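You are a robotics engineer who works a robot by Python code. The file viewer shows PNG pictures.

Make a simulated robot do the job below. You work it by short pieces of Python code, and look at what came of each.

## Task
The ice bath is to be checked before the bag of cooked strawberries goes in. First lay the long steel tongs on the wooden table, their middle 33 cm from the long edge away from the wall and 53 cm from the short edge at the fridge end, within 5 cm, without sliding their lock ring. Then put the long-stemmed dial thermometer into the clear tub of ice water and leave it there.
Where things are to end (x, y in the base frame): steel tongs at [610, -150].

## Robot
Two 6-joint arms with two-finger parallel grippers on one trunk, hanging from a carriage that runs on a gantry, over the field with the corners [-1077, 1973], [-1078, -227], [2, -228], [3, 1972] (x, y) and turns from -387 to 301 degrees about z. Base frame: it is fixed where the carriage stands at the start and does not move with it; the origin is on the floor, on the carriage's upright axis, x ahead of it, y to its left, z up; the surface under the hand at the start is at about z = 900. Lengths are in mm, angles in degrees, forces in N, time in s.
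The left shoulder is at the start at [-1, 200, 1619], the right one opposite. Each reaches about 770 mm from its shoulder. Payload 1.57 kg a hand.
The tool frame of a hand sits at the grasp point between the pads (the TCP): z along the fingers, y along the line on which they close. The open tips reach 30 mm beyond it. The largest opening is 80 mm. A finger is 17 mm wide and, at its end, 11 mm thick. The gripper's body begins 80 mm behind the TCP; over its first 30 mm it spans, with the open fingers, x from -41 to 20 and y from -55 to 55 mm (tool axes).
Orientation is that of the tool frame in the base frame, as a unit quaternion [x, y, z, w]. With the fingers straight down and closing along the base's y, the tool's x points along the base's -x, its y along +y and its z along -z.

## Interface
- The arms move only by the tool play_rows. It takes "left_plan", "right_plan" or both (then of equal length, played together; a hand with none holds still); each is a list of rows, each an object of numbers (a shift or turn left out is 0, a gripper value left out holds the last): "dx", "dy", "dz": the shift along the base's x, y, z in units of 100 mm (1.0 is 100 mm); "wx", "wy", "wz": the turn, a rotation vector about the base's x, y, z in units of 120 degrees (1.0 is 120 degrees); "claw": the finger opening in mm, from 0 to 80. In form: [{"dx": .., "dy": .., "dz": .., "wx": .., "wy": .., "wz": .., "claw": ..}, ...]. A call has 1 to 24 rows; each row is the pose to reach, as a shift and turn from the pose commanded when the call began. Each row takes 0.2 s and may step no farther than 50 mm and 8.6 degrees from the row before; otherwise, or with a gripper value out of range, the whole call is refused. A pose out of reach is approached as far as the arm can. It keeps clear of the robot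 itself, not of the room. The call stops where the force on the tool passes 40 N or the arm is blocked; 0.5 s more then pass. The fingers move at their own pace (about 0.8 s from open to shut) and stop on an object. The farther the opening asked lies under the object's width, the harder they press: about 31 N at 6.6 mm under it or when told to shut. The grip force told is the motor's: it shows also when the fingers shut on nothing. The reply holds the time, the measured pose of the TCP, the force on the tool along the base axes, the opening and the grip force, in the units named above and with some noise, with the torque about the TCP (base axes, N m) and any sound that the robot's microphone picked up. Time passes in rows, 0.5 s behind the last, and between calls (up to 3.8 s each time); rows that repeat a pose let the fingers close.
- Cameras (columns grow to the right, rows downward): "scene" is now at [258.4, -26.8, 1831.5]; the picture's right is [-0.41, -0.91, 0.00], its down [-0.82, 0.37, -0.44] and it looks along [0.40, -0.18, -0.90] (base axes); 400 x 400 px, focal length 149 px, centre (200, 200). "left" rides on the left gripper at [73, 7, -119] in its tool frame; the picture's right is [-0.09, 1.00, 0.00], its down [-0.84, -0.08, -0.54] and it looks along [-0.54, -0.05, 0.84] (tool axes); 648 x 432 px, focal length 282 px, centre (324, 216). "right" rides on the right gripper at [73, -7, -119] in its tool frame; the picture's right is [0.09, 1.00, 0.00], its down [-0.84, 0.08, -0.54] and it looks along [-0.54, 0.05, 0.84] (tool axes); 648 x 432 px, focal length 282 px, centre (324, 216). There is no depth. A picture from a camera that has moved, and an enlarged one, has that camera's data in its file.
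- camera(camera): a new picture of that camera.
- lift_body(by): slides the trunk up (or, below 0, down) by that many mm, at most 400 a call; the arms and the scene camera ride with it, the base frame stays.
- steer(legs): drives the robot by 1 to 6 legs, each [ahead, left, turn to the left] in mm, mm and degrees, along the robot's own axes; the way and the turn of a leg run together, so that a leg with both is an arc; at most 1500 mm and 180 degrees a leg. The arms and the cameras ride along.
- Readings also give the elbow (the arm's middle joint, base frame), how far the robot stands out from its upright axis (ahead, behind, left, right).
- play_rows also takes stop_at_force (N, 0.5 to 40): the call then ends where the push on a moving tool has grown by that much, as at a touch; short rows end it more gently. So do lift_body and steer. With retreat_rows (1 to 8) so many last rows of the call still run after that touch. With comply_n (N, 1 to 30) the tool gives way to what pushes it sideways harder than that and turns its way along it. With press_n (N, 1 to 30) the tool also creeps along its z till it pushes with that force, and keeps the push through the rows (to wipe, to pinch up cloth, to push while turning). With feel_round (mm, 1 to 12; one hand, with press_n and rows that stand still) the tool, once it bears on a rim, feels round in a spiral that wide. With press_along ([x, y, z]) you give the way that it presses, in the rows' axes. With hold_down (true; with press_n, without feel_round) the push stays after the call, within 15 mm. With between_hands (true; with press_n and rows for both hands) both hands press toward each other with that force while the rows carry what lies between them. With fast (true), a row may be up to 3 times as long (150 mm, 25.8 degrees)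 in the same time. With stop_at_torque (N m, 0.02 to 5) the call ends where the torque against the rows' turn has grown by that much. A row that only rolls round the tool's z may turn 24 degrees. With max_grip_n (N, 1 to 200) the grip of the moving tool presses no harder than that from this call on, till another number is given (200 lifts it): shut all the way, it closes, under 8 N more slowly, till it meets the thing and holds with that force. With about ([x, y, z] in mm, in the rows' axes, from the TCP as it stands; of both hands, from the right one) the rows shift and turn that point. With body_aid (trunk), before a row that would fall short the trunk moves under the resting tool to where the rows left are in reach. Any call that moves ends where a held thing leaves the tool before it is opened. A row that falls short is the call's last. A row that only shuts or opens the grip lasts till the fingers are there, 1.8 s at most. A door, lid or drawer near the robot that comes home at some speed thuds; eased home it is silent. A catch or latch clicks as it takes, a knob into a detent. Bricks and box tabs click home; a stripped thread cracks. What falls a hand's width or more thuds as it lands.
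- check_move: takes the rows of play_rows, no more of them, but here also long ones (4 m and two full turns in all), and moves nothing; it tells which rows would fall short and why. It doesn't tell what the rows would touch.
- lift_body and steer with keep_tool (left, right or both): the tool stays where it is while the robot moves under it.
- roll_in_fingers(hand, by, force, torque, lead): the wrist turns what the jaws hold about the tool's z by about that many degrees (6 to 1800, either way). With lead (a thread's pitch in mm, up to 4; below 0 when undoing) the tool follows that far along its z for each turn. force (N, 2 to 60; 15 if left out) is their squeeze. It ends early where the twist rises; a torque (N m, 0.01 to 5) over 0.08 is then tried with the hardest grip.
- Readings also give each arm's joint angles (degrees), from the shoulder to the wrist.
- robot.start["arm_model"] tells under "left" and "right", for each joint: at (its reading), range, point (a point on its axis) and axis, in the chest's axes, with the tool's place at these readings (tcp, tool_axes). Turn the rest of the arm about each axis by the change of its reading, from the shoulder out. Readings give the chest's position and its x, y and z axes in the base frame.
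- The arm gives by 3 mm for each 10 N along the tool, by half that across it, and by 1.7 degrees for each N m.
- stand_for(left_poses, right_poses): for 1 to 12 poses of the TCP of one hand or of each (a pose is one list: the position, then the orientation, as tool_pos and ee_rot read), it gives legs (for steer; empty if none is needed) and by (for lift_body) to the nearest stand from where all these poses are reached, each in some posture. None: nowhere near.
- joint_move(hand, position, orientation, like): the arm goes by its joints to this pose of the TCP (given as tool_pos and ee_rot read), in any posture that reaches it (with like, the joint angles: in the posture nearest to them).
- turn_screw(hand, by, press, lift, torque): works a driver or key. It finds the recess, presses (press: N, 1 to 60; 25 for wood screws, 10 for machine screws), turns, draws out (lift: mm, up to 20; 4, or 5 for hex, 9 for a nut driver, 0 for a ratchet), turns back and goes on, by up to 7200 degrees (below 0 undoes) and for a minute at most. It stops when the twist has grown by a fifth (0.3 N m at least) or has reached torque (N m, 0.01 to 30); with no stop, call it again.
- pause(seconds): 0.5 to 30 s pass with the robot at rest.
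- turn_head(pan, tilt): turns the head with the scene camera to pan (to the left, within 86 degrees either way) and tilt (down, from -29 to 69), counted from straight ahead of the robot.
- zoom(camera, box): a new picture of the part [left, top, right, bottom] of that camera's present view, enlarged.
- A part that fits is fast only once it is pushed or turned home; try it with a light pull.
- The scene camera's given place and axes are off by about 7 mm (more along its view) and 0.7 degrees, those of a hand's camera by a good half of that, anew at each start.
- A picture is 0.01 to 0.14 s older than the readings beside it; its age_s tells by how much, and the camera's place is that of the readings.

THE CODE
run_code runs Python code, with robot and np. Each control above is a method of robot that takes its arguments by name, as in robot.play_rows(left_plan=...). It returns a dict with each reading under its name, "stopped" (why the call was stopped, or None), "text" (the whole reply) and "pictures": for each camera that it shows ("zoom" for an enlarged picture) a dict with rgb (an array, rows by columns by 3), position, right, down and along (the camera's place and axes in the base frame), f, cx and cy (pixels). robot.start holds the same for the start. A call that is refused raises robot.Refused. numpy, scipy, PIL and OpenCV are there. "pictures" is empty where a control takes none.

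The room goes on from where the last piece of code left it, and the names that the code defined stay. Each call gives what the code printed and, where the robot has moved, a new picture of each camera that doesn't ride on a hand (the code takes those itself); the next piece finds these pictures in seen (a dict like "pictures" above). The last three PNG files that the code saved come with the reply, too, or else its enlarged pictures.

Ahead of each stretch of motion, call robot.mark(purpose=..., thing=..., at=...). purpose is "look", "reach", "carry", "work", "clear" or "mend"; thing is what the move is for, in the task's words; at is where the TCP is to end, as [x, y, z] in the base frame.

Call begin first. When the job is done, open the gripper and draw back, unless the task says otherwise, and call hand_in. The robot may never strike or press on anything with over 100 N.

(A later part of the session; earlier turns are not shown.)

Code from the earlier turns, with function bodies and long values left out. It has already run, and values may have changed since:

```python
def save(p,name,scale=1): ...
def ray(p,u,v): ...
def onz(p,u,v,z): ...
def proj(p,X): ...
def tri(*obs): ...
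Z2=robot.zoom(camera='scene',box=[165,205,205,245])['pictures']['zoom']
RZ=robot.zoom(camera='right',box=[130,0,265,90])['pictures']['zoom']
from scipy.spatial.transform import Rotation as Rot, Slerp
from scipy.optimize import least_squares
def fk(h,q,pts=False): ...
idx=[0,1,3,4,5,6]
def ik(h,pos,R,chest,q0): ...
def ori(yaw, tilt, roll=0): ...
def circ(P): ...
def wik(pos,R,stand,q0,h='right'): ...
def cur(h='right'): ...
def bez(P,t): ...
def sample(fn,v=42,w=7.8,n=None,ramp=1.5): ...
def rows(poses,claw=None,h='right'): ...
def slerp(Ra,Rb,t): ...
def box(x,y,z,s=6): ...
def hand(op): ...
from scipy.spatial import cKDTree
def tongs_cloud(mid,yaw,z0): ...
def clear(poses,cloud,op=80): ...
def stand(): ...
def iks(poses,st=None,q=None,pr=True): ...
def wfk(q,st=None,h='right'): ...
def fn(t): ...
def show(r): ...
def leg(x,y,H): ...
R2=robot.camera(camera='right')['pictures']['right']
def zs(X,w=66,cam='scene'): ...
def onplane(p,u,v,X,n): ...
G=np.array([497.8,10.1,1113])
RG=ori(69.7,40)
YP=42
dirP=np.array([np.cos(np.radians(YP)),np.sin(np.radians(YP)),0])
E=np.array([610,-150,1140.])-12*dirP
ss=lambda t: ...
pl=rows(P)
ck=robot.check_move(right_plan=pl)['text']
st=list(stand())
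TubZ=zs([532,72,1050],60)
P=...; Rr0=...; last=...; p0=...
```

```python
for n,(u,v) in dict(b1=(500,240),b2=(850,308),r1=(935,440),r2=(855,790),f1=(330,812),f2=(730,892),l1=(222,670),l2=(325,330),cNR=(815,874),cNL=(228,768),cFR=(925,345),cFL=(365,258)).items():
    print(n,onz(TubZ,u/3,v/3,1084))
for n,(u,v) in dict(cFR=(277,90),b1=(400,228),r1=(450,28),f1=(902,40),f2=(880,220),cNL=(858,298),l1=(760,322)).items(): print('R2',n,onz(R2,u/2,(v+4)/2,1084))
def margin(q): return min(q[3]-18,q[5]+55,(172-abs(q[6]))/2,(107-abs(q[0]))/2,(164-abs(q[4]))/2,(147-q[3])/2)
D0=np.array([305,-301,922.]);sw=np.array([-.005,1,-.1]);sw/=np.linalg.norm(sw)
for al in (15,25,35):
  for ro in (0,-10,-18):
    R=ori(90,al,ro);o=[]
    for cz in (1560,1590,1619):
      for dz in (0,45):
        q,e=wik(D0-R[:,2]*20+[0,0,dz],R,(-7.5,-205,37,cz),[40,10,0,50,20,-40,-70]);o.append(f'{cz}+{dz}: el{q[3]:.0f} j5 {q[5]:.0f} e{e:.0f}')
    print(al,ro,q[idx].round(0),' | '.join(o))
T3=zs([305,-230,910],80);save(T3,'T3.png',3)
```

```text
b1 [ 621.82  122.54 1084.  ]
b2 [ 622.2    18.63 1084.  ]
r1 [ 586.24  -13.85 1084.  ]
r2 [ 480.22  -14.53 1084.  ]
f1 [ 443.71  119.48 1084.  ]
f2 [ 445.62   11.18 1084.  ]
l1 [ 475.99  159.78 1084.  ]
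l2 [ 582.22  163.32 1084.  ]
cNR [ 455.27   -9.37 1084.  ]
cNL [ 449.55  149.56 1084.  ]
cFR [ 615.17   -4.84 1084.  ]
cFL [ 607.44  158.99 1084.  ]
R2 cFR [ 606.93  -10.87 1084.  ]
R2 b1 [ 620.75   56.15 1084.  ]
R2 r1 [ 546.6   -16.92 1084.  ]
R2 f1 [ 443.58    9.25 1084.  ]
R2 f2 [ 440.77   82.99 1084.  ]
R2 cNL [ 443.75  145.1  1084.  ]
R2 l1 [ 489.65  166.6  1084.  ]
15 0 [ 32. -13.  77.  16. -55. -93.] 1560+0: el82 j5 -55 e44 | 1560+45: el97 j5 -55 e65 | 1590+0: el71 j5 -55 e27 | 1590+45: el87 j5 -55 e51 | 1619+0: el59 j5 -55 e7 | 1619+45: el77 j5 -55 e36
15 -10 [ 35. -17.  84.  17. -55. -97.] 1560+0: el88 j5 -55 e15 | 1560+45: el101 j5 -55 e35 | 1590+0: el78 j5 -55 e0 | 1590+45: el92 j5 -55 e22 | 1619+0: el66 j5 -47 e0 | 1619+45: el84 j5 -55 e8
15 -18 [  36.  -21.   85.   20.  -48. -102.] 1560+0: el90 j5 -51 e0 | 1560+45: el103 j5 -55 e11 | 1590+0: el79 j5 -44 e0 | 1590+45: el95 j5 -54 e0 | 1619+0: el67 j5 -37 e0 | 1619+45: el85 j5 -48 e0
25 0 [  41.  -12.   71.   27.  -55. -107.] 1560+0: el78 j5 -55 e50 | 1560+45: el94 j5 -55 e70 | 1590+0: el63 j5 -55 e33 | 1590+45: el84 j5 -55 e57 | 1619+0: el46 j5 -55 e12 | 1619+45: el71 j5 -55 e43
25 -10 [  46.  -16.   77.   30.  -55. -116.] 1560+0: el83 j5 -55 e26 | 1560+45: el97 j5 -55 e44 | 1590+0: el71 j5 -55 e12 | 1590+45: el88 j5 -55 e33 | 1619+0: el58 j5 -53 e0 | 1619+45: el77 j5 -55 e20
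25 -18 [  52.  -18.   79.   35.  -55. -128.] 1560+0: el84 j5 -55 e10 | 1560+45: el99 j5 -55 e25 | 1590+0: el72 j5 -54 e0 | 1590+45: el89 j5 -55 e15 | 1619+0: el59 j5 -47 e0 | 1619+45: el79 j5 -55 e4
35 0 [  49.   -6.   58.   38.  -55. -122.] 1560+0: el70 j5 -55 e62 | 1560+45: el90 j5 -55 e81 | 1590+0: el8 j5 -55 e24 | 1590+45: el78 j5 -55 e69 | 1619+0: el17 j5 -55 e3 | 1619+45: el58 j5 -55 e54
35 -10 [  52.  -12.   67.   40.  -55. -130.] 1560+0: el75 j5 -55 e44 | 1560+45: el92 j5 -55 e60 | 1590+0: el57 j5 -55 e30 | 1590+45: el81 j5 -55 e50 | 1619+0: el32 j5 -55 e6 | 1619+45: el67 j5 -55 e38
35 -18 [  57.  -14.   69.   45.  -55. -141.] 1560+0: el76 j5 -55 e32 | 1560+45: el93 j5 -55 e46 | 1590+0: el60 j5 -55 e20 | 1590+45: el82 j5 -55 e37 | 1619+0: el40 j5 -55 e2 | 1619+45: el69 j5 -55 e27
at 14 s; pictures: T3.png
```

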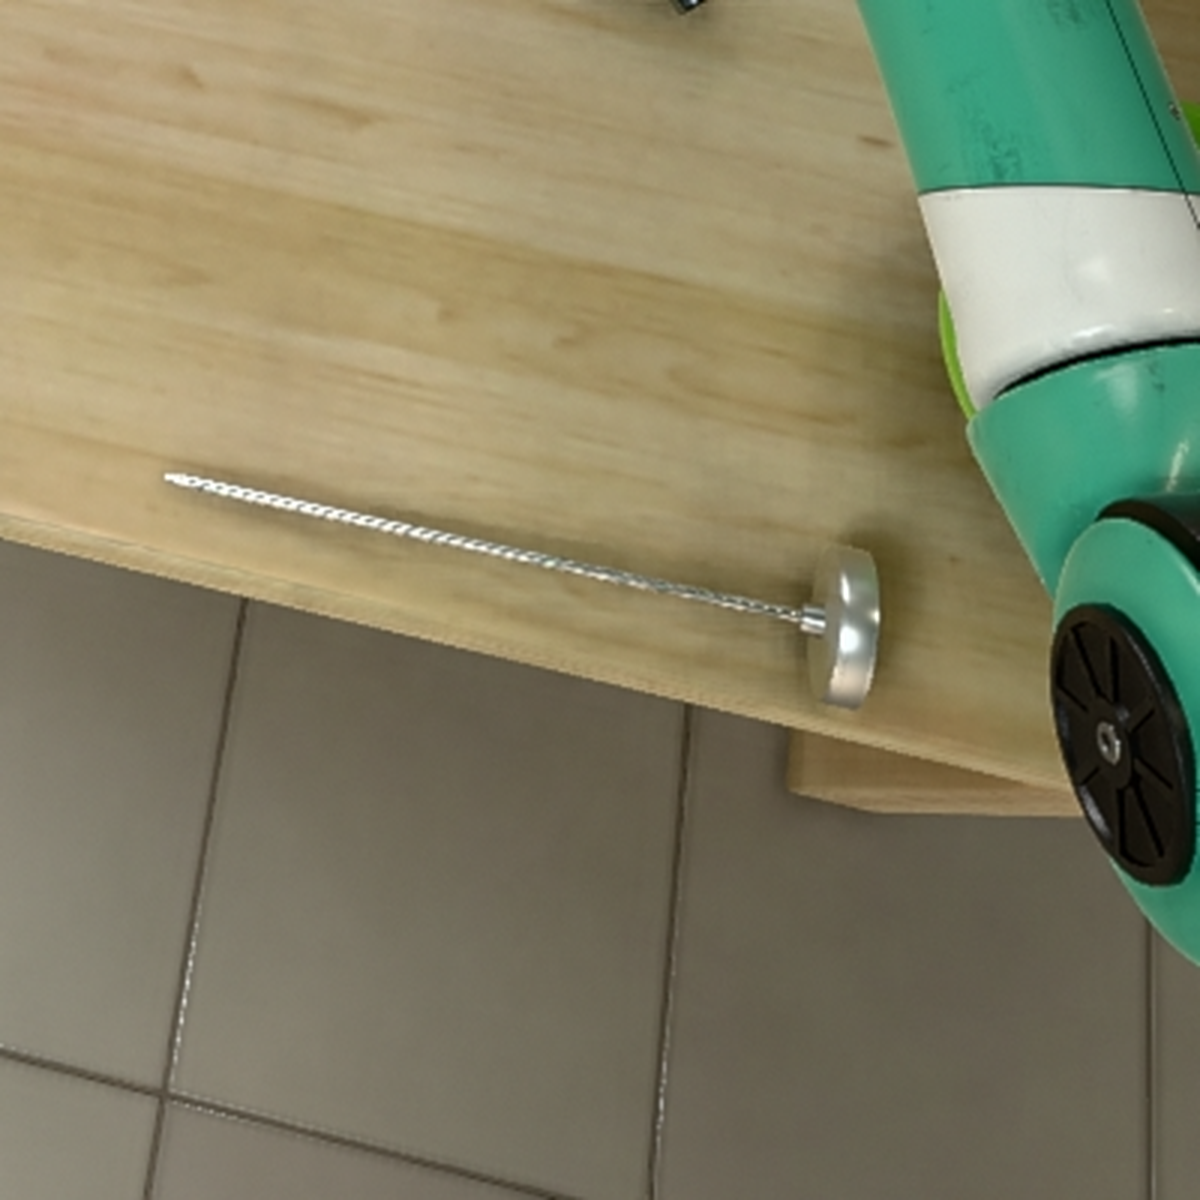

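```python
def frame(a,b):
    a=a/np.linalg.norm(a);b=b-a*(a@b);b/=np.linalg.norm(b);return np.c_[a,b,np.cross(a,b)]
def ins_pose(st_t,ct,corner,diag,th,psi,up=0,L=205):
    h=np.array([np.cos(np.radians(diag)),np.sin(np.radians(diag)),0]);s=h*np.sin(np.radians(th))-np.array([0,0,np.cos(np.radians(th))])
    tip=np.array([corner[0],corner[1],1084.])+s*(181/np.cos(np.radians(th)))
    R=frame(s,np.array([np.cos(np.radians(psi)),np.sin(np.radians(psi)),0]))@frame(st_t,np.array([0,0,1.])).T
    return tip-s*L-R@ct+[0,0,up],R
corners=dict(NR=((452,-7),45),FR=((610,-7),135),NL=((452,153),-45),FL=((610,153),-135))
res=[]
for al in (15,):
  RG=ori(90,al,-12);st_t=RG.T@sw;ct=np.array([0,0,22.])
  for cn,(cc,dg) in corners.items():
    for psi in (0,10,20,30,40):
      for cz in (1619,1580,1540):
        ms=[];q=[-20,20,0,70,-70,-40,-100];qq=[]
        for up in (205,100,0):
            p,R=ins_pose(st_t,ct,cc,dg,13,psi,up);q,e=wik(p,R,(-7.5,-205,37,cz),q);ms.append(margin(q)-e);qq.append(q[idx].round(0))
        res.append((round(min(ms),1),al,cn,psi,cz,qq[0],qq[-1]))
res.sort(key=lambda r:-r[0])
for r in res[:14]: print(r)
```

```text
(np.float64(11.2), 15, 'NR', 30, 1580, array([ -24.,    1.,  113.,  -47.,  -44., -132.]), array([ -24.,    9.,   50., -122.,  -37.,  -42.]))
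(np.float64(7.2), 15, 'NR', 40, 1580, array([ -16.,   -2.,  116.,  -23.,  -34., -156.]), array([ -16.,    6.,   54., -150.,  -25.,  -24.]))
(np.float64(5.1), 15, 'NR', 40, 1540, array([ -16.,    0.,  123.,  -19.,  -43., -162.]), array([ -16.,    0.,   72., -127.,  -16.,  -48.]))
(np.float64(4.2), 15, 'NR', 30, 1540, array([ -24.,    3.,  120.,  -41.,  -51., -142.]), array([ -24.,    3.,   69., -104.,  -32.,  -64.]))
(np.float64(-2.3), 15, 'NR', 20, 1580, array([ -30.,    5.,  108.,  -61.,  -55., -119.]), array([ -31.,   16.,   41., -109.,  -50.,  -46.]))
(np.float64(-5.1), 15, 'FR', 30, 1580, array([   2.,   27.,   91.,    0.,  -51., -165.]), array([   2.,   39.,   14.,   -1.,   13., -164.]))
(np.float64(-5.2), 15, 'NR', 40, 1619, array([ -16.,   -4.,  108.,  -31.,  -25., -147.]), array([ -16.,   21.,   14., -163.,  -48.,   -7.]))
(np.float64(-5.6), 15, 'FR', 20, 1580, array([  -4.,   29.,   89.,  -17.,  -55., -149.]), array([  -4.,   41.,   14., -122.,  -16.,  -36.]))
(np.float64(-7.9), 15, 'NL', 40, 1540, array([ -32.,   32.,   85.,  -39.,  -55., -156.]), array([ -32.,   43.,   14., -106.,  -32.,  -71.]))
(np.float64(-8.7), 15, 'FR', 30, 1540, array([   2.,   29.,   95.,    0.,  -55., -165.]), array([   2.,   27.,   50.,    1.,  -10., -166.]))
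(np.float64(-9.5), 15, 'NR', 30, 1619, array([ -24.,   -1.,  105.,  -56.,  -38., -121.]), array([ -24.,   23.,   14., -140.,  -50.,  -18.]))
(np.float64(-12.7), 15, 'NR', 20, 1540, array([ -29.,    6.,  114.,  -56.,  -55., -127.]), array([-31.,   9.,  63., -95., -47., -66.]))
(np.float64(-15.5), 15, 'FR', 10, 1580, array([  -8.,   31.,   83.,  -31.,  -55., -134.]), array([ -8.,  43.,  14., -93., -25., -58.]))
(np.float64(-16.8), 15, 'NR', 20, 1619, array([ -31.,    4.,  100.,  -67.,  -52., -109.]), array([ -30.,   25.,   14., -121.,  -54.,  -27.]))
at 14 s; pictures: none, as the robot has not moved
```

```python
p0,Rr0=cur()
robot.mark(purpose='clear',thing='steel tongs',at=(p0+[0,0,170]).tolist())
last=robot.play_rows(right_plan=[dict(claw=59)]);show(last)
if last['stopped'] is None and last['right_opening']>50:
    last=robot.lift_body(by=170);show(last)
Z7=zs([610,-150,910],70);save(Z7,'Z7.png',3)
F=zs([400,-350,960],50);save(F,'F.png',3)
```

```text
{'stopped': None, 'clock': 14.8, 'left_tool_pos': [133.2, 148.8, 807.1], 'right_tool_pos': [602.3, -158.3, 928.7], 'right_ee_rot': [-0.339, 0.876, 0.119, 0.321], 'right_force': [-1.2, -0.2, -0.2], 'right_mean force': [-0.1, -0.08, -0.18], 'right_moment': [0.0, 0.0, 0.01], 'right_opening': 59.3, 'right_grasp_force': 0.0, 'right_joint angles': [20.7, 27.0, 0.0, 53.9, 22.4, -45.9, -36.6], 'right_elbow': [275.4, -315.6, 1171.5], "right joints allow a turn about the tool's z of": [210.0, -130.0], 'robot x, y, heading': [-7.5, -205.0, 37.0], 'chest position': [-4.9, -203.1, 1425.3]}
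{'stopped': None, 'clock': 17.3, 'left_tool_pos': [132.0, 148.2, 976.7], 'right_tool_pos': [602.3, -156.4, 1098.7], 'right_ee_rot': [-0.339, 0.876, 0.12, 0.321], 'right_force': [0.3, 1.0, -0.4], 'right_moment': [0.02, 0.04, -0.01], 'right_opening': 59.3, 'right_grasp_force': 0.1, 'right_joint angles': [20.7, 27.0, 0.0, 53.6, 22.6, -45.7, -36.8], 'right_elbow': [273.9, -316.5, 1338.4], 'robot x, y, heading': [-7.5, -205.0, 37.0], 'chest position': [-4.9, -203.5, 1596.5]}
at 17 s; pictures: scene, Z7.png, F.png
```

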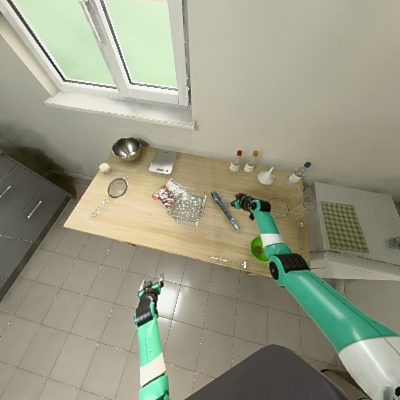

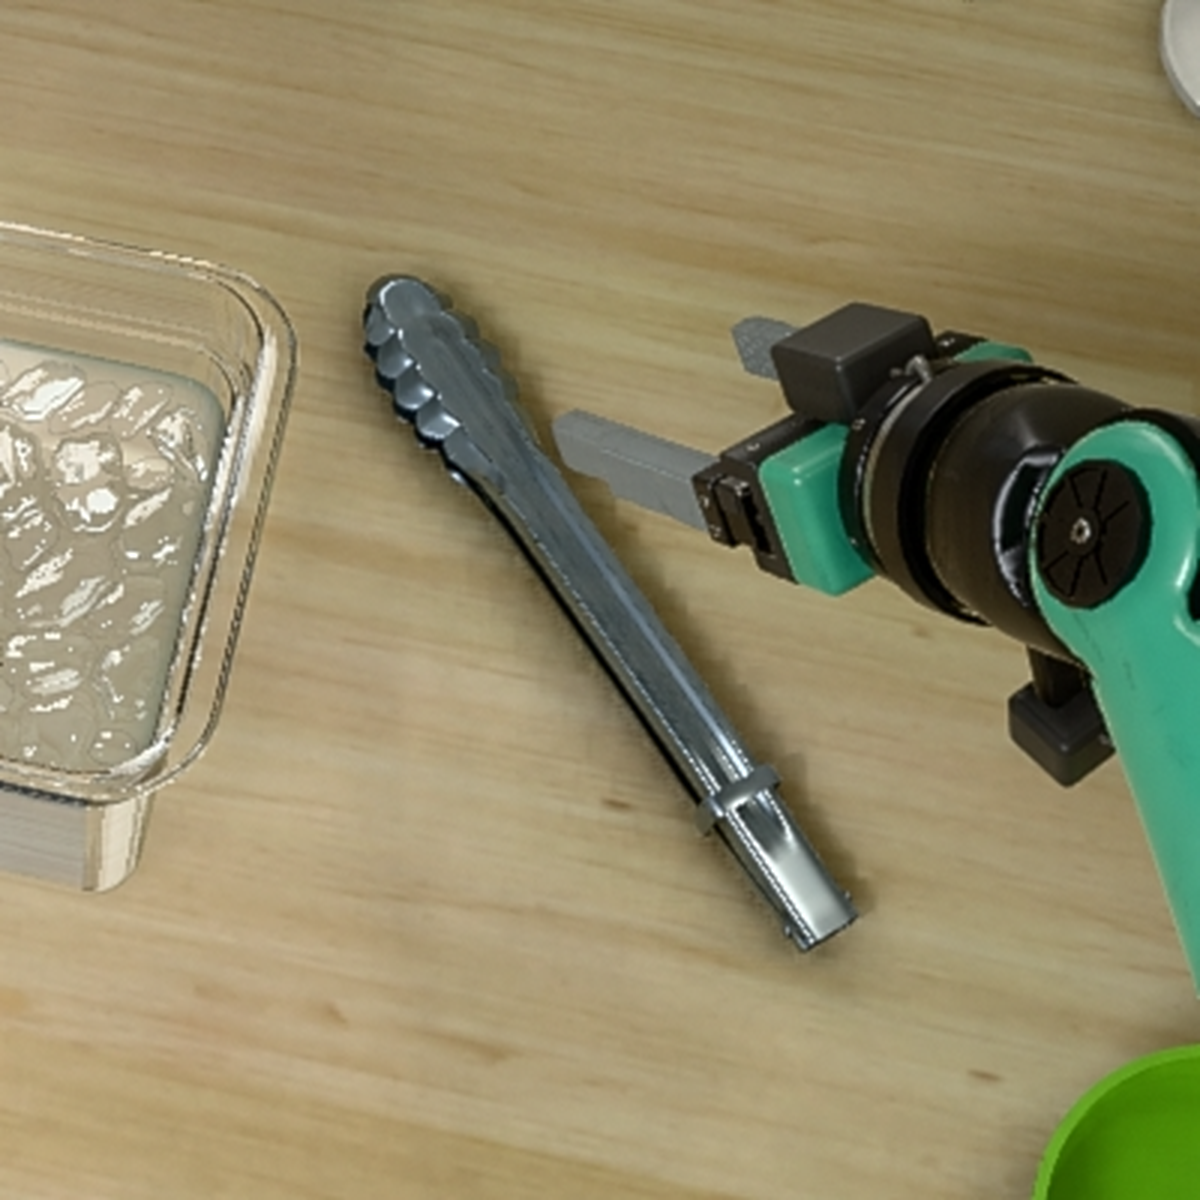

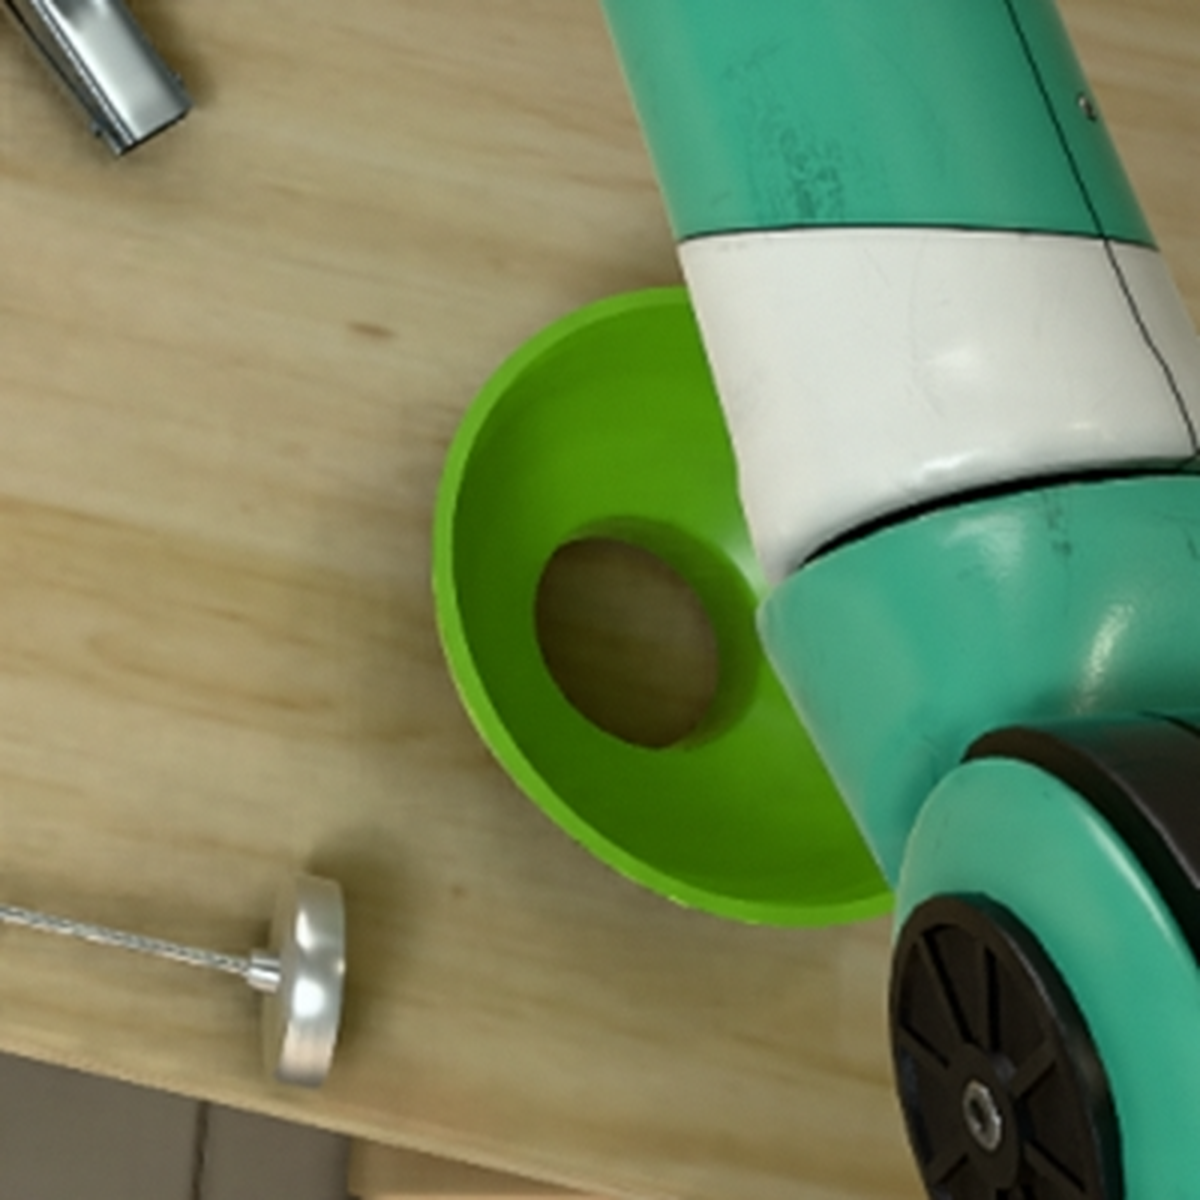

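```python
A=onz(Z7,382/3,277/3,915);B=onz(Z7,833/3,935/3,917);Rg=onz(Z7,742/3,789/3,928)
print('tongs mid',(A+B)/2,'len',np.linalg.norm(A-B),'ring from hinge',np.linalg.norm((Rg-B)[:2]),'before',np.linalg.norm((onz(Z2,740/3,598/3,1112)-onz(Z2,1086/3,600/3,1101))[:2]))
pf=[(670,287),(560,320),(480,398),(440,490),(435,600),(470,720),(560,832),(680,905),(800,927),(885,916)]
for z in (975,985):print(z,circ([onz(F,u/3,v/3,z) for u,v in pf]))
print('foot',circ([onz(F,u/3,v/3,900) for u,v in [(600,537),(680,575),(718,660),(700,725)]]))
print('dial',onz(F,322/3,877/3,922),onz(F,302/3,1086/3,922))
an=np.linspace(0,2*np.pi,80)
fun=np.vstack([np.c_[398+r*np.cos(an),-373+r*np.sin(an),np.full(80,z)] for r,z in ((70,984),(70,975),(62,960),(50,945),(28,920),(40,984),(20,984))])
RG=ori(90.3,15,-15);ct=np.array([0,0,22.]);G=D0-RG@ct
PG=G+[-3,4,42];RPG=ori(90.3,12,-21)
p0,Rr0=cur()
def fn(t):
    R=slerp(Rr0,RPG,t);R=Rot.from_euler('y',-6*np.sin(np.pi*t),degrees=True).as_matrix()@R
    return bez([p0,[480,-200,1060],[320,-255,1000],PG],t),R
P=sample(fn,v=42,ramp=2)
iks(P+[(G,RG)]);print(clear(P+[(G,RG)],fun,59))
print(robot.check_move(right_plan=rows(P+[(G,RG)]))['text'])
```

```text
tongs mid [ 614.53 -143.83  916.  ] len 307.6497732077847 ring from hinge 58.375321059557685 before 57.538269866142954
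975 (array([ 404.9 , -373.83]), np.float64(68.61842465058005))
985 (array([ 402.68, -370.18]), np.float64(67.795464412504))
foot (array([ 403.1 , -370.93]), np.float64(25.69642901681036))
dial [ 332.61 -301.4   922.  ] [ 287.7  -300.91  922.  ]
[ 593. -160. 1096.] [ 20.  26.  55.  22. -46. -38.] 0.0
[ 565. -170. 1087.] [ 20.  19.  64.  20. -48. -40.] 0.0
[ 527. -183. 1074.] [ 20.  11.  73.  19. -49. -44.] 0.0
[ 490. -197. 1061.] [ 20.   3.  80.  17. -48. -49.] 0.0
[ 453. -211. 1048.] [ 19.  -3.  85.  16. -47. -53.] 0.0
[ 416. -226. 1034.] [ 19. -10.  89.  15. -45. -58.] 0.0
[ 380. -243. 1021.] [ 19. -15.  91.  14. -44. -63.] 0.0
[ 345. -261. 1007.] [ 20. -20.  93.  13. -43. -70.] 0.0
[ 314. -282.  994.] [ 23. -24.  93.  12. -43. -79.] 0.0
[ 300. -298.  986.] [ 27. -25.  93.  12. -46. -87.] 0.0
[ 297. -303.  985.] [ 28. -25.  93.  12. -46. -90.] 0.0
[ 300. -307.  943.] [  36.  -17.   77.   20.  -47. -104.] 0.0
[144, 126, 107, 95, 86, 79, 56, 33, 21, 17, 16, 4]
every row is in reach
at 17 s; pictures: scene
```

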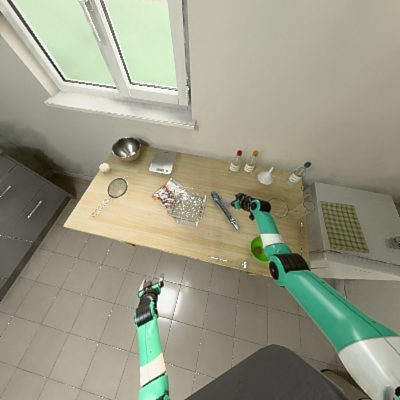

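```python
RG=ori(90.3,13,-16);G=D0-RG@ct
PG=G+[-2,10,38];RPG=ori(90.3,12,-20)
def fn(t):
    R=slerp(Rr0,RPG,t);R=Rot.from_euler('y',-3*np.sin(np.pi*t),degrees=True).as_matrix()@R
    return bez([p0,[480,-198,1062],[322,-250,1005],PG],t),R
P=sample(fn,v=42,ramp=2)
c=clear(P+[(G,RG)],fun,56);print(c)
pl=rows(P,56)
ck=robot.check_move(right_plan=pl)['text'];print(ck)
if 'every row' in ck and min(c[:-1])>12:
    robot.mark(purpose='reach',thing='dial thermometer',at=G.tolist())
    last=robot.play_rows(right_plan=pl);show(last)
    R6=robot.camera(camera='right')['pictures']['right'];save(R6,'R6.png',2)
    R6z=zs(D0+[0,15,10],216,'right');save(R6z,'R6z.png',2)
```

```text
[145, 129, 112, 101, 93, 83, 59, 38, 27, 21, 19, 7]
every row is in reach
{'stopped': None, 'clock': 20.1, 'left_tool_pos': [132.7, 149.0, 977.9], 'right_tool_pos': [297.0, -298.1, 981.3], 'right_ee_rot': [0.704, -0.68, 0.048, -0.199], 'right_force': [0.5, 0.1, -0.1], 'right_moment': [-0.01, 0.0, 0.01], 'right_opening': 56.0, 'right_grasp_force': 0.1, 'right_joint angles': [27.5, -24.9, 0.0, 92.6, 12.3, -46.5, -89.5], 'right_elbow': [18.6, -378.8, 1305.6], "right joints allow a turn about the tool's z of": [260.0, -80.0], 'robot x, y, heading': [-7.5, -205.0, 37.0], 'chest position': [-4.9, -203.5, 1596.2]}
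at 20 s; pictures: scene, R6.png, R6z.png
```

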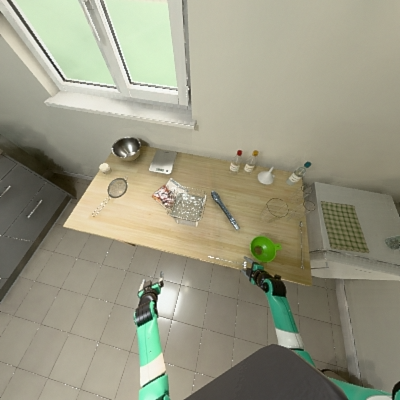

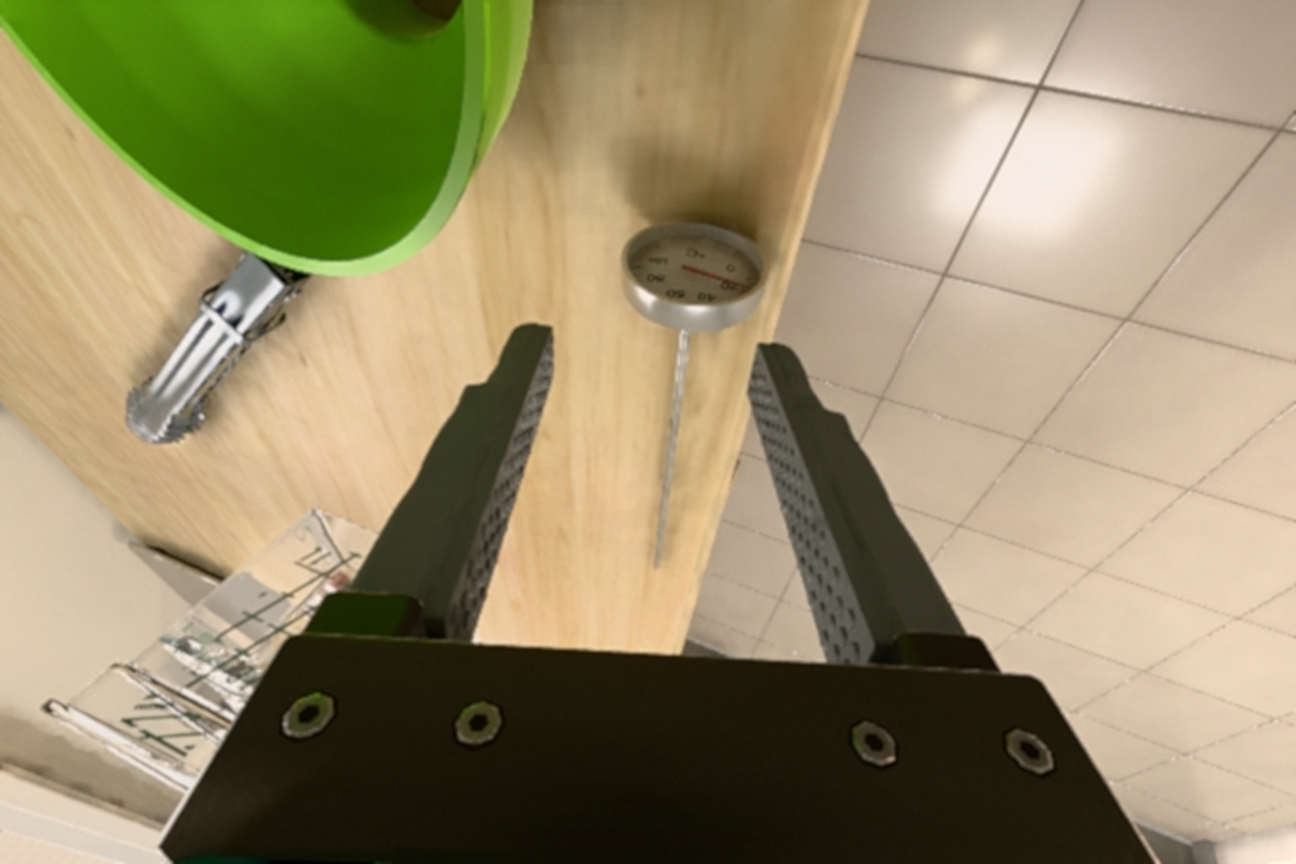

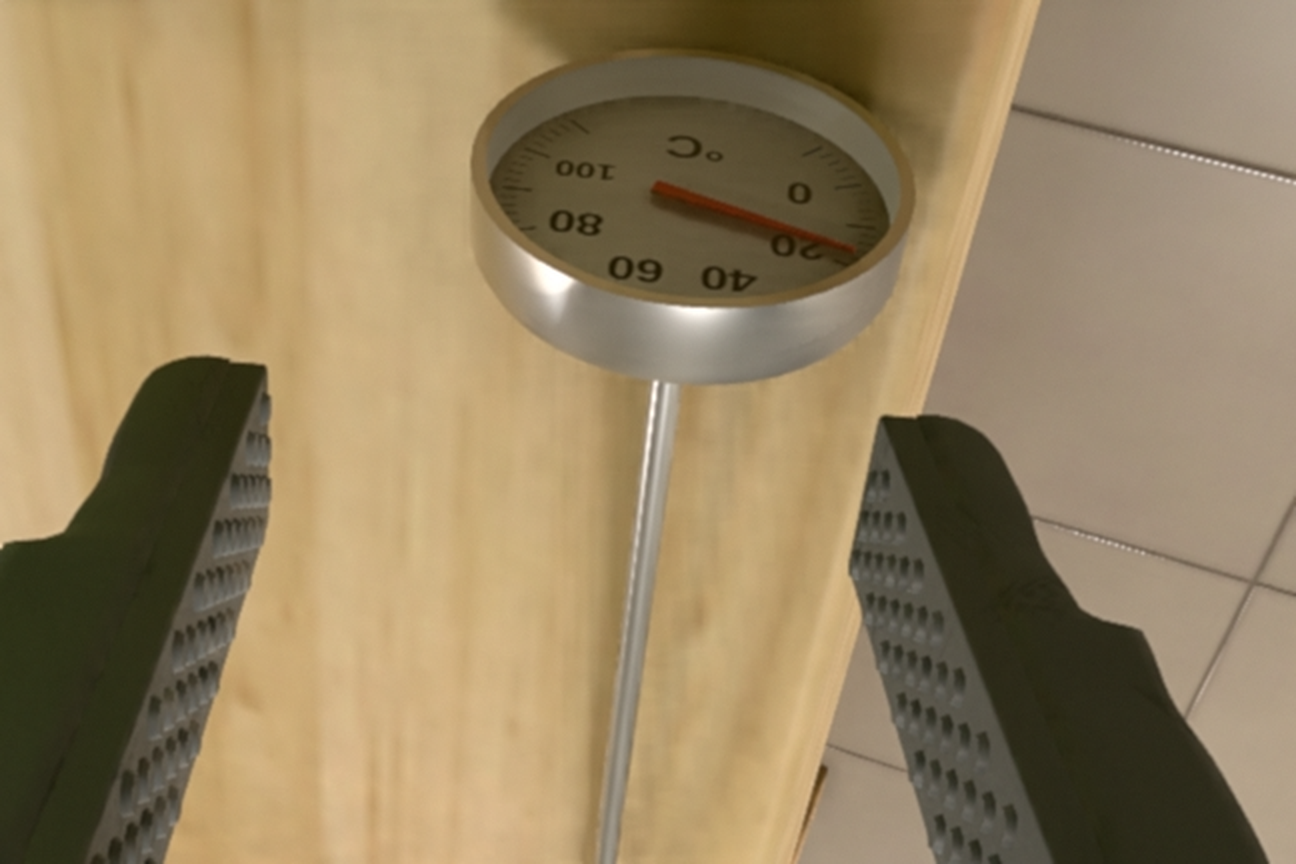

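```python
def corr(p,du=0.003,dv=-0.011):
    q=dict(p);q['cx']=p['cx']+du*p['f'];q['cy']=p['cy']+dv*p['f'];return q
ell=np.array([(471,165),(497,103),(560,66),(670,49),(780,68),(865,112),(914,190),(890,255),(820,293),(715,307),(600,289),(510,240)])/2
def fitdial(cam,ell,n,X0,r=None):
    def f(x):
        rr=r or x[3]
        e=[np.linalg.norm(onplane(cam,u,v,x[:3],n)-x[:3])-rr for u,v in ell]
        return np.r_[e,(x[2]-(899.7+rr*.995+1.05)) if r is None else x[3]-22]
    s=least_squares(f,np.r_[X0,22]);return s.x,np.abs(s.fun).max()
for cam,c6,c0 in ((R6z,R6,RZ),(corr(R6z),corr(R6),corr(RZ))):
    x,e=fitdial(cam,ell,sw,[305,-306,922]);print(x,e,'centre',x[:3]+sw*5.3,'tip',onz(c6,657/2,568/2,901),'hub R0',onz(c0,365,162.5,921.5),'edge',onz(c6,800/2,190/2,900))
    print(circ([onz(c6,u/2,v/2,984) for u,v in [(0,25),(100,138),(200,222),(280,265),(350,276),(420,250),(470,170),(484,60)]]))
p,R=cur()
for s in(-1,1): print(2*proj(R6z,p+R@[8.5,s*28,30]),2*proj(R6z,p+R@[-8.5,s*28,30]))
```

```text
[ 306.92 -312.2   922.87   22.23] 0.2621871995294853 centre [ 306.9  -306.93  922.35] tip [ 305.49 -106.85  901.  ] hub R0 [ 304.82 -290.17  921.5 ] edge [ 284.05 -330.45  900.  ]
(array([ 397.7 , -379.75]), np.float64(66.00411585820171))
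[ 307.13 -310.11  922.93   22.29] 0.35046844059092663 centre [ 307.1  -304.83  922.4 ] tip [305.81 -99.73 901.  ] hub R0 [ 306.42 -290.88  921.5 ] edge [ 284.05 -328.6   900.  ]
(array([ 399.11, -378.31]), np.float64(66.7385316305872))
[268.86 394.57] [268.19 555.75]
[864.65 446.03] [831.82 601.66]
at 20 s; pictures: none, as the robot has not moved
```

```python
D0=np.array([306.8,-303.8,922.3]);RG=ori(90.3,13,-16);G=D0-RG@ct
p0,Rr0=cur()
P=sample(lambda t:(bez([p0,(p0+G)/2+[0,1,0],G],t),slerp(Rr0,RG,t)),v=16)
print(clear(P,fun+[0,-4,0],56))
pl=rows(P+[P[-1]],[56]*len(P)+[0])
ck=robot.check_move(right_plan=pl)['text'];print(ck)
if 'every row' in ck:
    robot.mark(purpose='reach',thing='dial thermometer',at=G.tolist())
    last=robot.play_rows(right_plan=pl,max_grip_n=22);print(last['text'])
    R7=robot.camera(camera='right')['pictures']['right'];save(R7,'R7.png',2)
    R7z=zs(D0+[0,40,0],270,'right');save(R7z,'R7z.png',2)
    T4=zs([310,-260,940],66);save(T4,'T4.png',3)
```

```text
[17, 13, 10, 7, 6]
every row is in reach
clock: 22.6
left_tool_pos: [132.7, 149.0, 978.0]
left_ee_rot: [-0.306, 0.919, 0.078, 0.235]
left_force: [0.4, 0.1, 0.1]
left_moment: [0.0, -0.01, -0.01]
left_opening: 80.1
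left_grasp_force: 0.0
left_joint angles: [0.0, -5.0, 0.0, 73.8, 0.0, -40.2, 0.0]
left_elbow: [-120.1, -37.8, 1290.8]
right_tool_pos: [301.5, -307.3, 941.6]
right_ee_rot: [0.709, -0.683, 0.018, -0.175]
right_force: [0.8, 0.2, 0.4]
right_moment: [0.02, 0.03, 0.01]
right_opening: 43.6
right_grasp_force: 18.7
right_joint angles: [34.6, -18.0, 0.0, 78.6, 17.3, -45.7, -100.3]
right_elbow: [55.1, -367.5, 1296.1]
right joints allow a turn about the tool's z of: [270.0, -70.0]
trunk travel left (down, up): [-595.0, 41.0]
robot x, y, heading: [-7.5, -205.0, 37.0]
stands out: [344.0, 124.0, 263.0, 359.0]
chest position: [-4.9, -203.5, 1596.2]
chest axes: [[0.7997, 0.6004, 0.0], [-0.6004, 0.7997, 0.0], [0.0, 0.0, 1.0]]
head pan, tilt: [-24.2, 64.0]
at 23 s; pictures: scene, R7.png, R7z.png, T4.png
```

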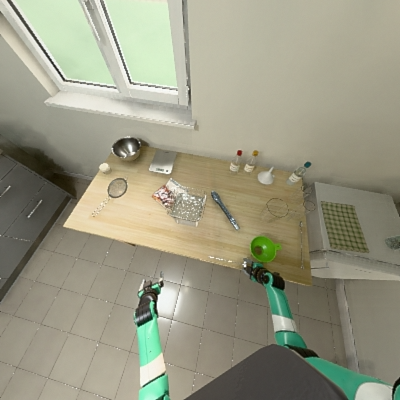

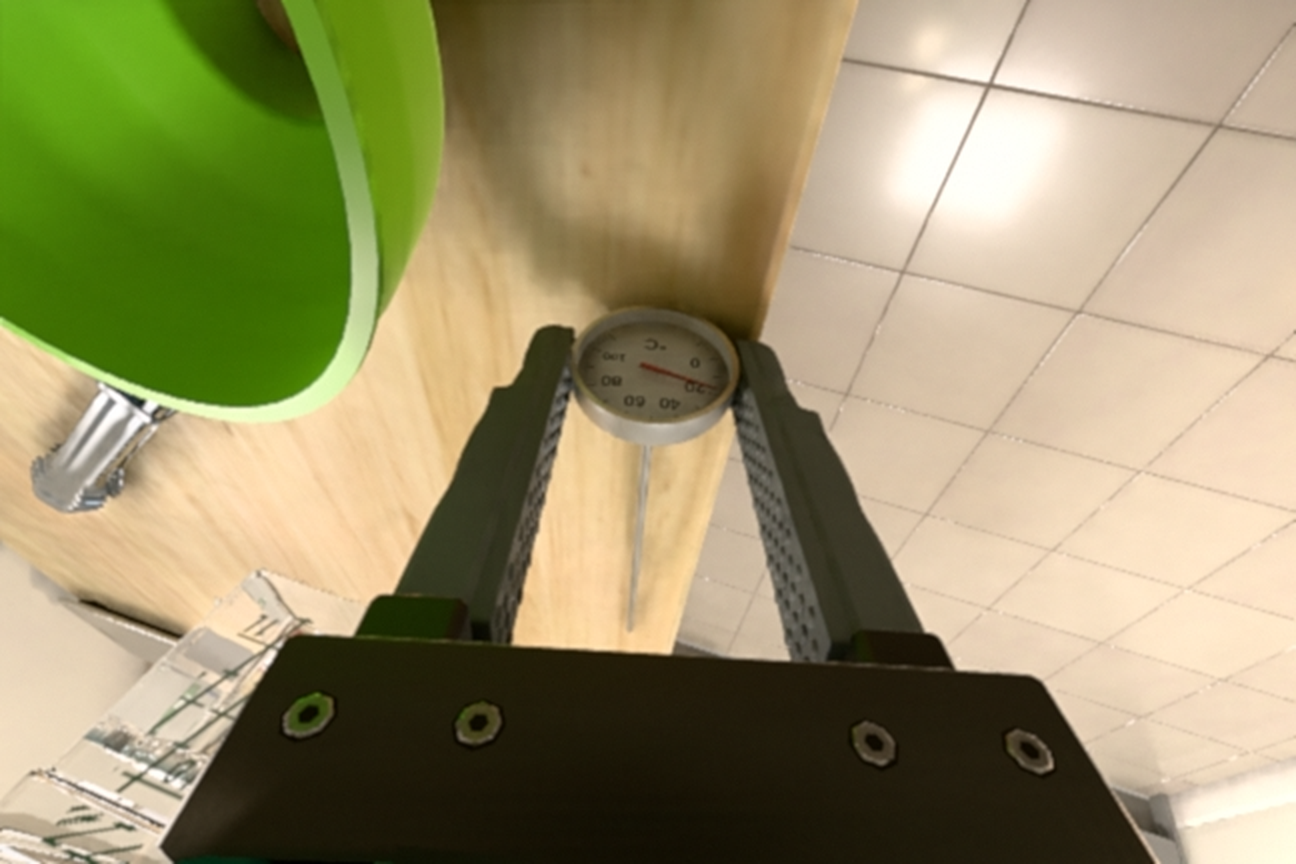

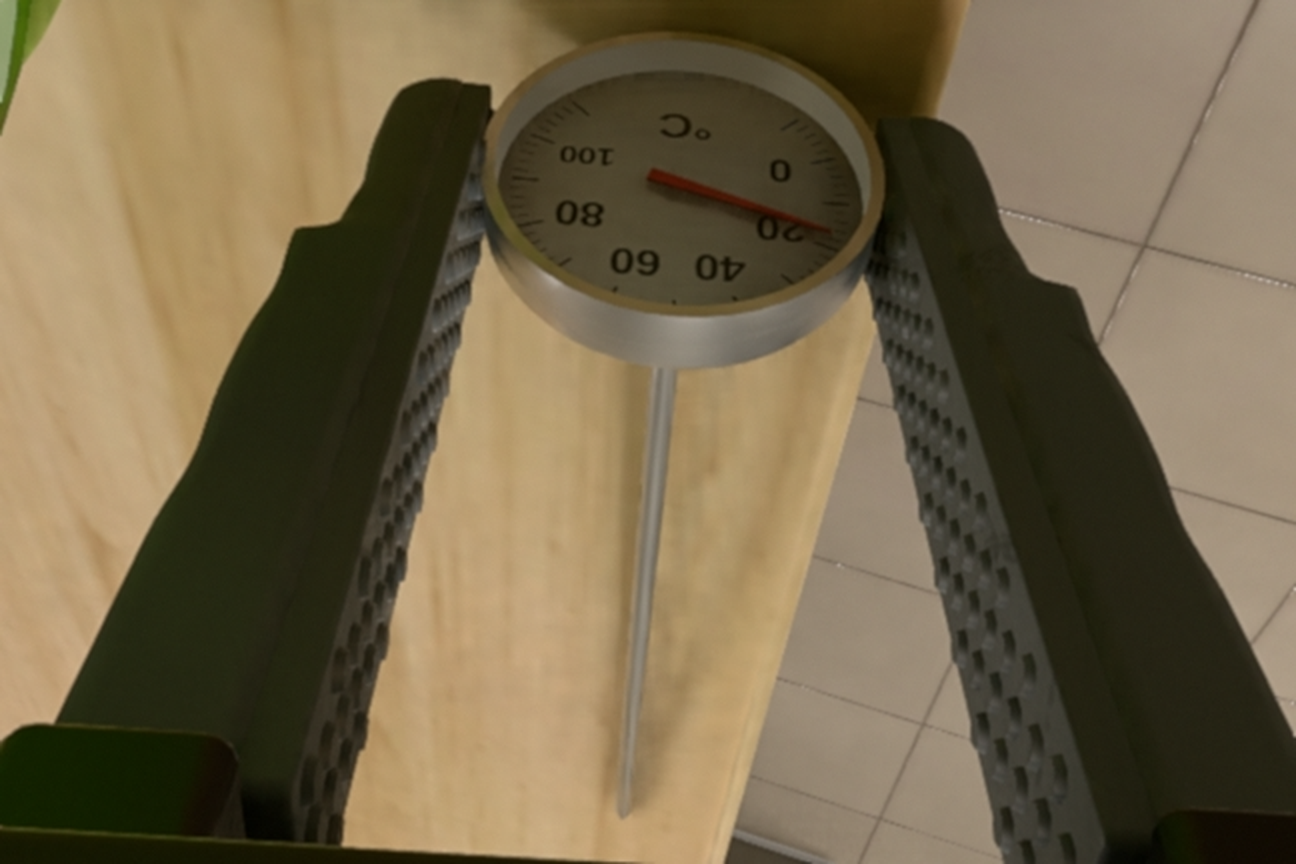

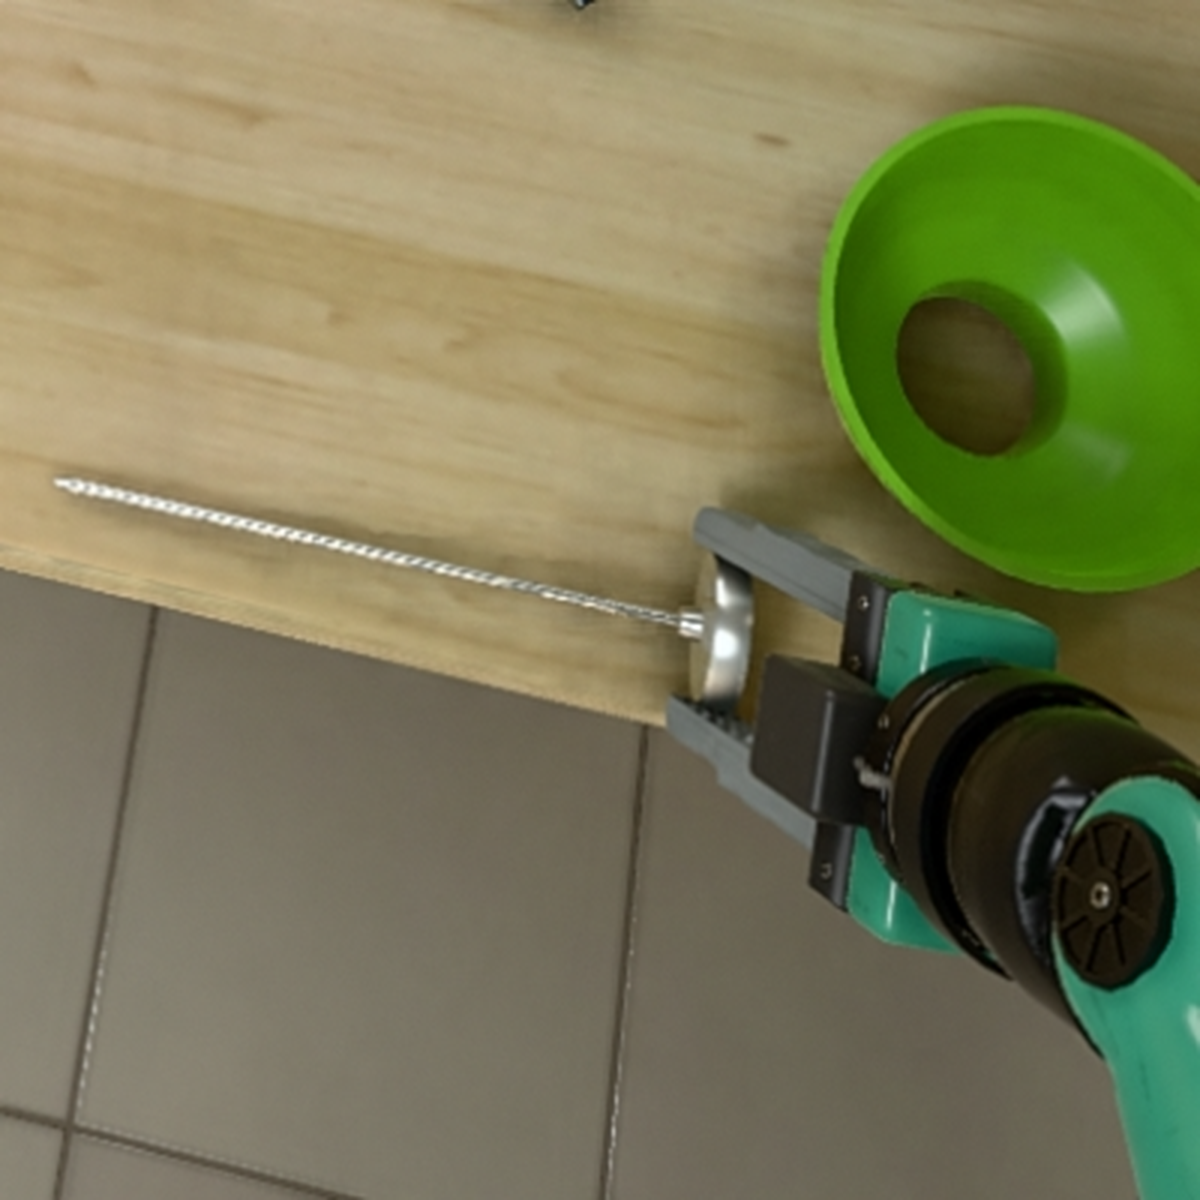

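```python
p0,Rr0=cur()
ell7=np.array([(483,175),(505,105),(570,52),(670,32),(770,53),(850,108),(885,185),(860,255),(780,303),(690,316),(590,297),(515,245)])/2
x,e=fitdial(corr(R7z),ell7,sw,[305,-308,922],r=22.25);print(x,e)
Dn=x[:3]+sw*5.3;tipw=onz(corr(R7z),623/2,819/2,901);print(Dn,tipw,onz(R7z,623/2,819/2,901),onz(T4,55/3,483/3,901))
tipw=np.array([306.0,-98.5,901]);Dn=np.array([307.3,-303.8,922.2])
ct=Rr0.T@(Dn-p0);tip_t=Rr0.T@(tipw-p0);Lth=np.linalg.norm(tip_t-ct);st_t=(tip_t-ct)/Lth;print(ct,tip_t,Lth)
corner=(453,-9)
pT,RT=ins_pose(st_t,ct,corner,45,13,28,0,Lth);pU=pT+[4,4,203]
iks([(pU,RT),((pU+pT)/2,RT),(pT,RT),(pT-[0,0,8],RT)],q=[-20,0,0,110,-50,-40,-130])
tub=box((435,628),(-28,176),(900,1086),6)
from scipy.optimize import minimize
qU=wik(pU,RT,stand(),[-20,0,0,110,-50,-40,-130])[0];qa=np.array(last['right_joint angles'])
def fn(t):
    return bez([p0,p0+[-5,15,110],[400,-170,1300],pU],t),slerp(Rr0,RT,t)
P=sample(fn,v=42,w=8.2,ramp=2)
iks(P);Tt=cKDTree(tub)
for p,R in P: print((p+R@tip_t).round(0),int(Tt.query([p+R@(ct+(tip_t-ct)*k) for k in np.linspace(0,1,20)])[0].min()))
print(clear(P,fun+[0,-4,0],44))
```

```text
[ 306.49 -309.89  924.     22.  ] 0.3155198290574752
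[ 306.46 -304.61  923.47] [305.07 -92.61 901.  ] [ 304.69 -100.93  901.  ] [309.22 -96.16 901.  ]
[ 1.12 -0.31 20.52] [-194.55    5.51   85.95] 206.3957848406793
[ 436.  -18. 1308.] [ -25.    1.  106.  -58.  -41. -120.] 0.0
[ 434.  -20. 1207.] [-25.   2.  81. -90. -34. -80.] 0.0
[ 432.  -22. 1105.] [ -25.   18.   27. -132.  -49.  -26.] 0.0
[ 432.  -22. 1097.] [ -25.   23.   14. -137.  -53.  -19.] 2.8
[ 301. -307.  947.] [ 31. -18.  80.  15. -45. -97.] 0.0
[ 302. -303.  964.] [ 26. -22.  86.  10. -44. -93.] 0.0
[ 304. -297.  989.] [ 18. -25.  94.   1. -43. -84.] 0.0
[ 309. -288. 1016.] [  8. -28. 101. -10. -44. -75.] 0.0
[ 315. -277. 1044.] [ -2. -29. 106. -20. -48. -67.] 0.0
[ 323. -264. 1074.] [-10. -29. 111. -28. -53. -62.] 0.0
[ 332. -249. 1104.] [-14. -29. 115. -33. -55. -64.] 5.7
[ 342. -233. 1134.] [-17. -29. 118. -37. -55. -68.] 12.5
[ 353. -214. 1163.] [-19. -28. 121. -41. -55. -73.] 17.3
[ 365. -194. 1191.] [-20. -25. 122. -44. -55. -79.] 19.9
[ 376. -172. 1218.] [-22. -22. 123. -48. -55. -85.] 20.2
[ 388. -150. 1242.] [-24. -19. 122. -50. -55. -91.] 17.9
[ 399. -125. 1263.] [-25. -14. 121. -53. -55. -98.] 13.2
[ 410. -100. 1281.] [ -26.  -10.  119.  -54.  -55. -105.] 6.0
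[ 420.  -74. 1295.] [ -27.   -5.  116.  -55.  -53. -111.] 0.0
[ 428.  -46. 1304.] [ -26.   -2.  112.  -56.  -47. -116.] 0.0
[ 434.  -25. 1308.] [ -25.    0.  108.  -57.  -42. -119.] 0.0
[ 436.  -18. 1308.] [ -25.    1.  106.  -58.  -41. -120.] 0.0
[303. -98. 903.] 149
[295. -98. 909.] 156
[288. -96. 920.] 162
[284. -94. 932.] 164
[285. -91. 945.] 163
[289. -88. 960.] 158
[296. -84. 975.] 149
[306. -78. 992.] 138
[ 320.  -72. 1008.] 123
[ 336.  -65. 1024.] 106
[ 354.  -57. 1040.] 86
[ 374.  -48. 1055.] 64
[ 396.  -36. 1070.] 40
[ 418.  -24. 1082.] 17
[ 441.  -10. 1093.] 6
[ 464.    7. 1101.] 15
[ 481.   20. 1105.] 19
[ 487.   25. 1106.] 20
[12, 16, 26, 39, 53, 69, 95, 127, 160, 193, 227, 260, 281, 298, 315, 331, 341, 343]
at 23 s; pictures: none, as the robot has not moved
```

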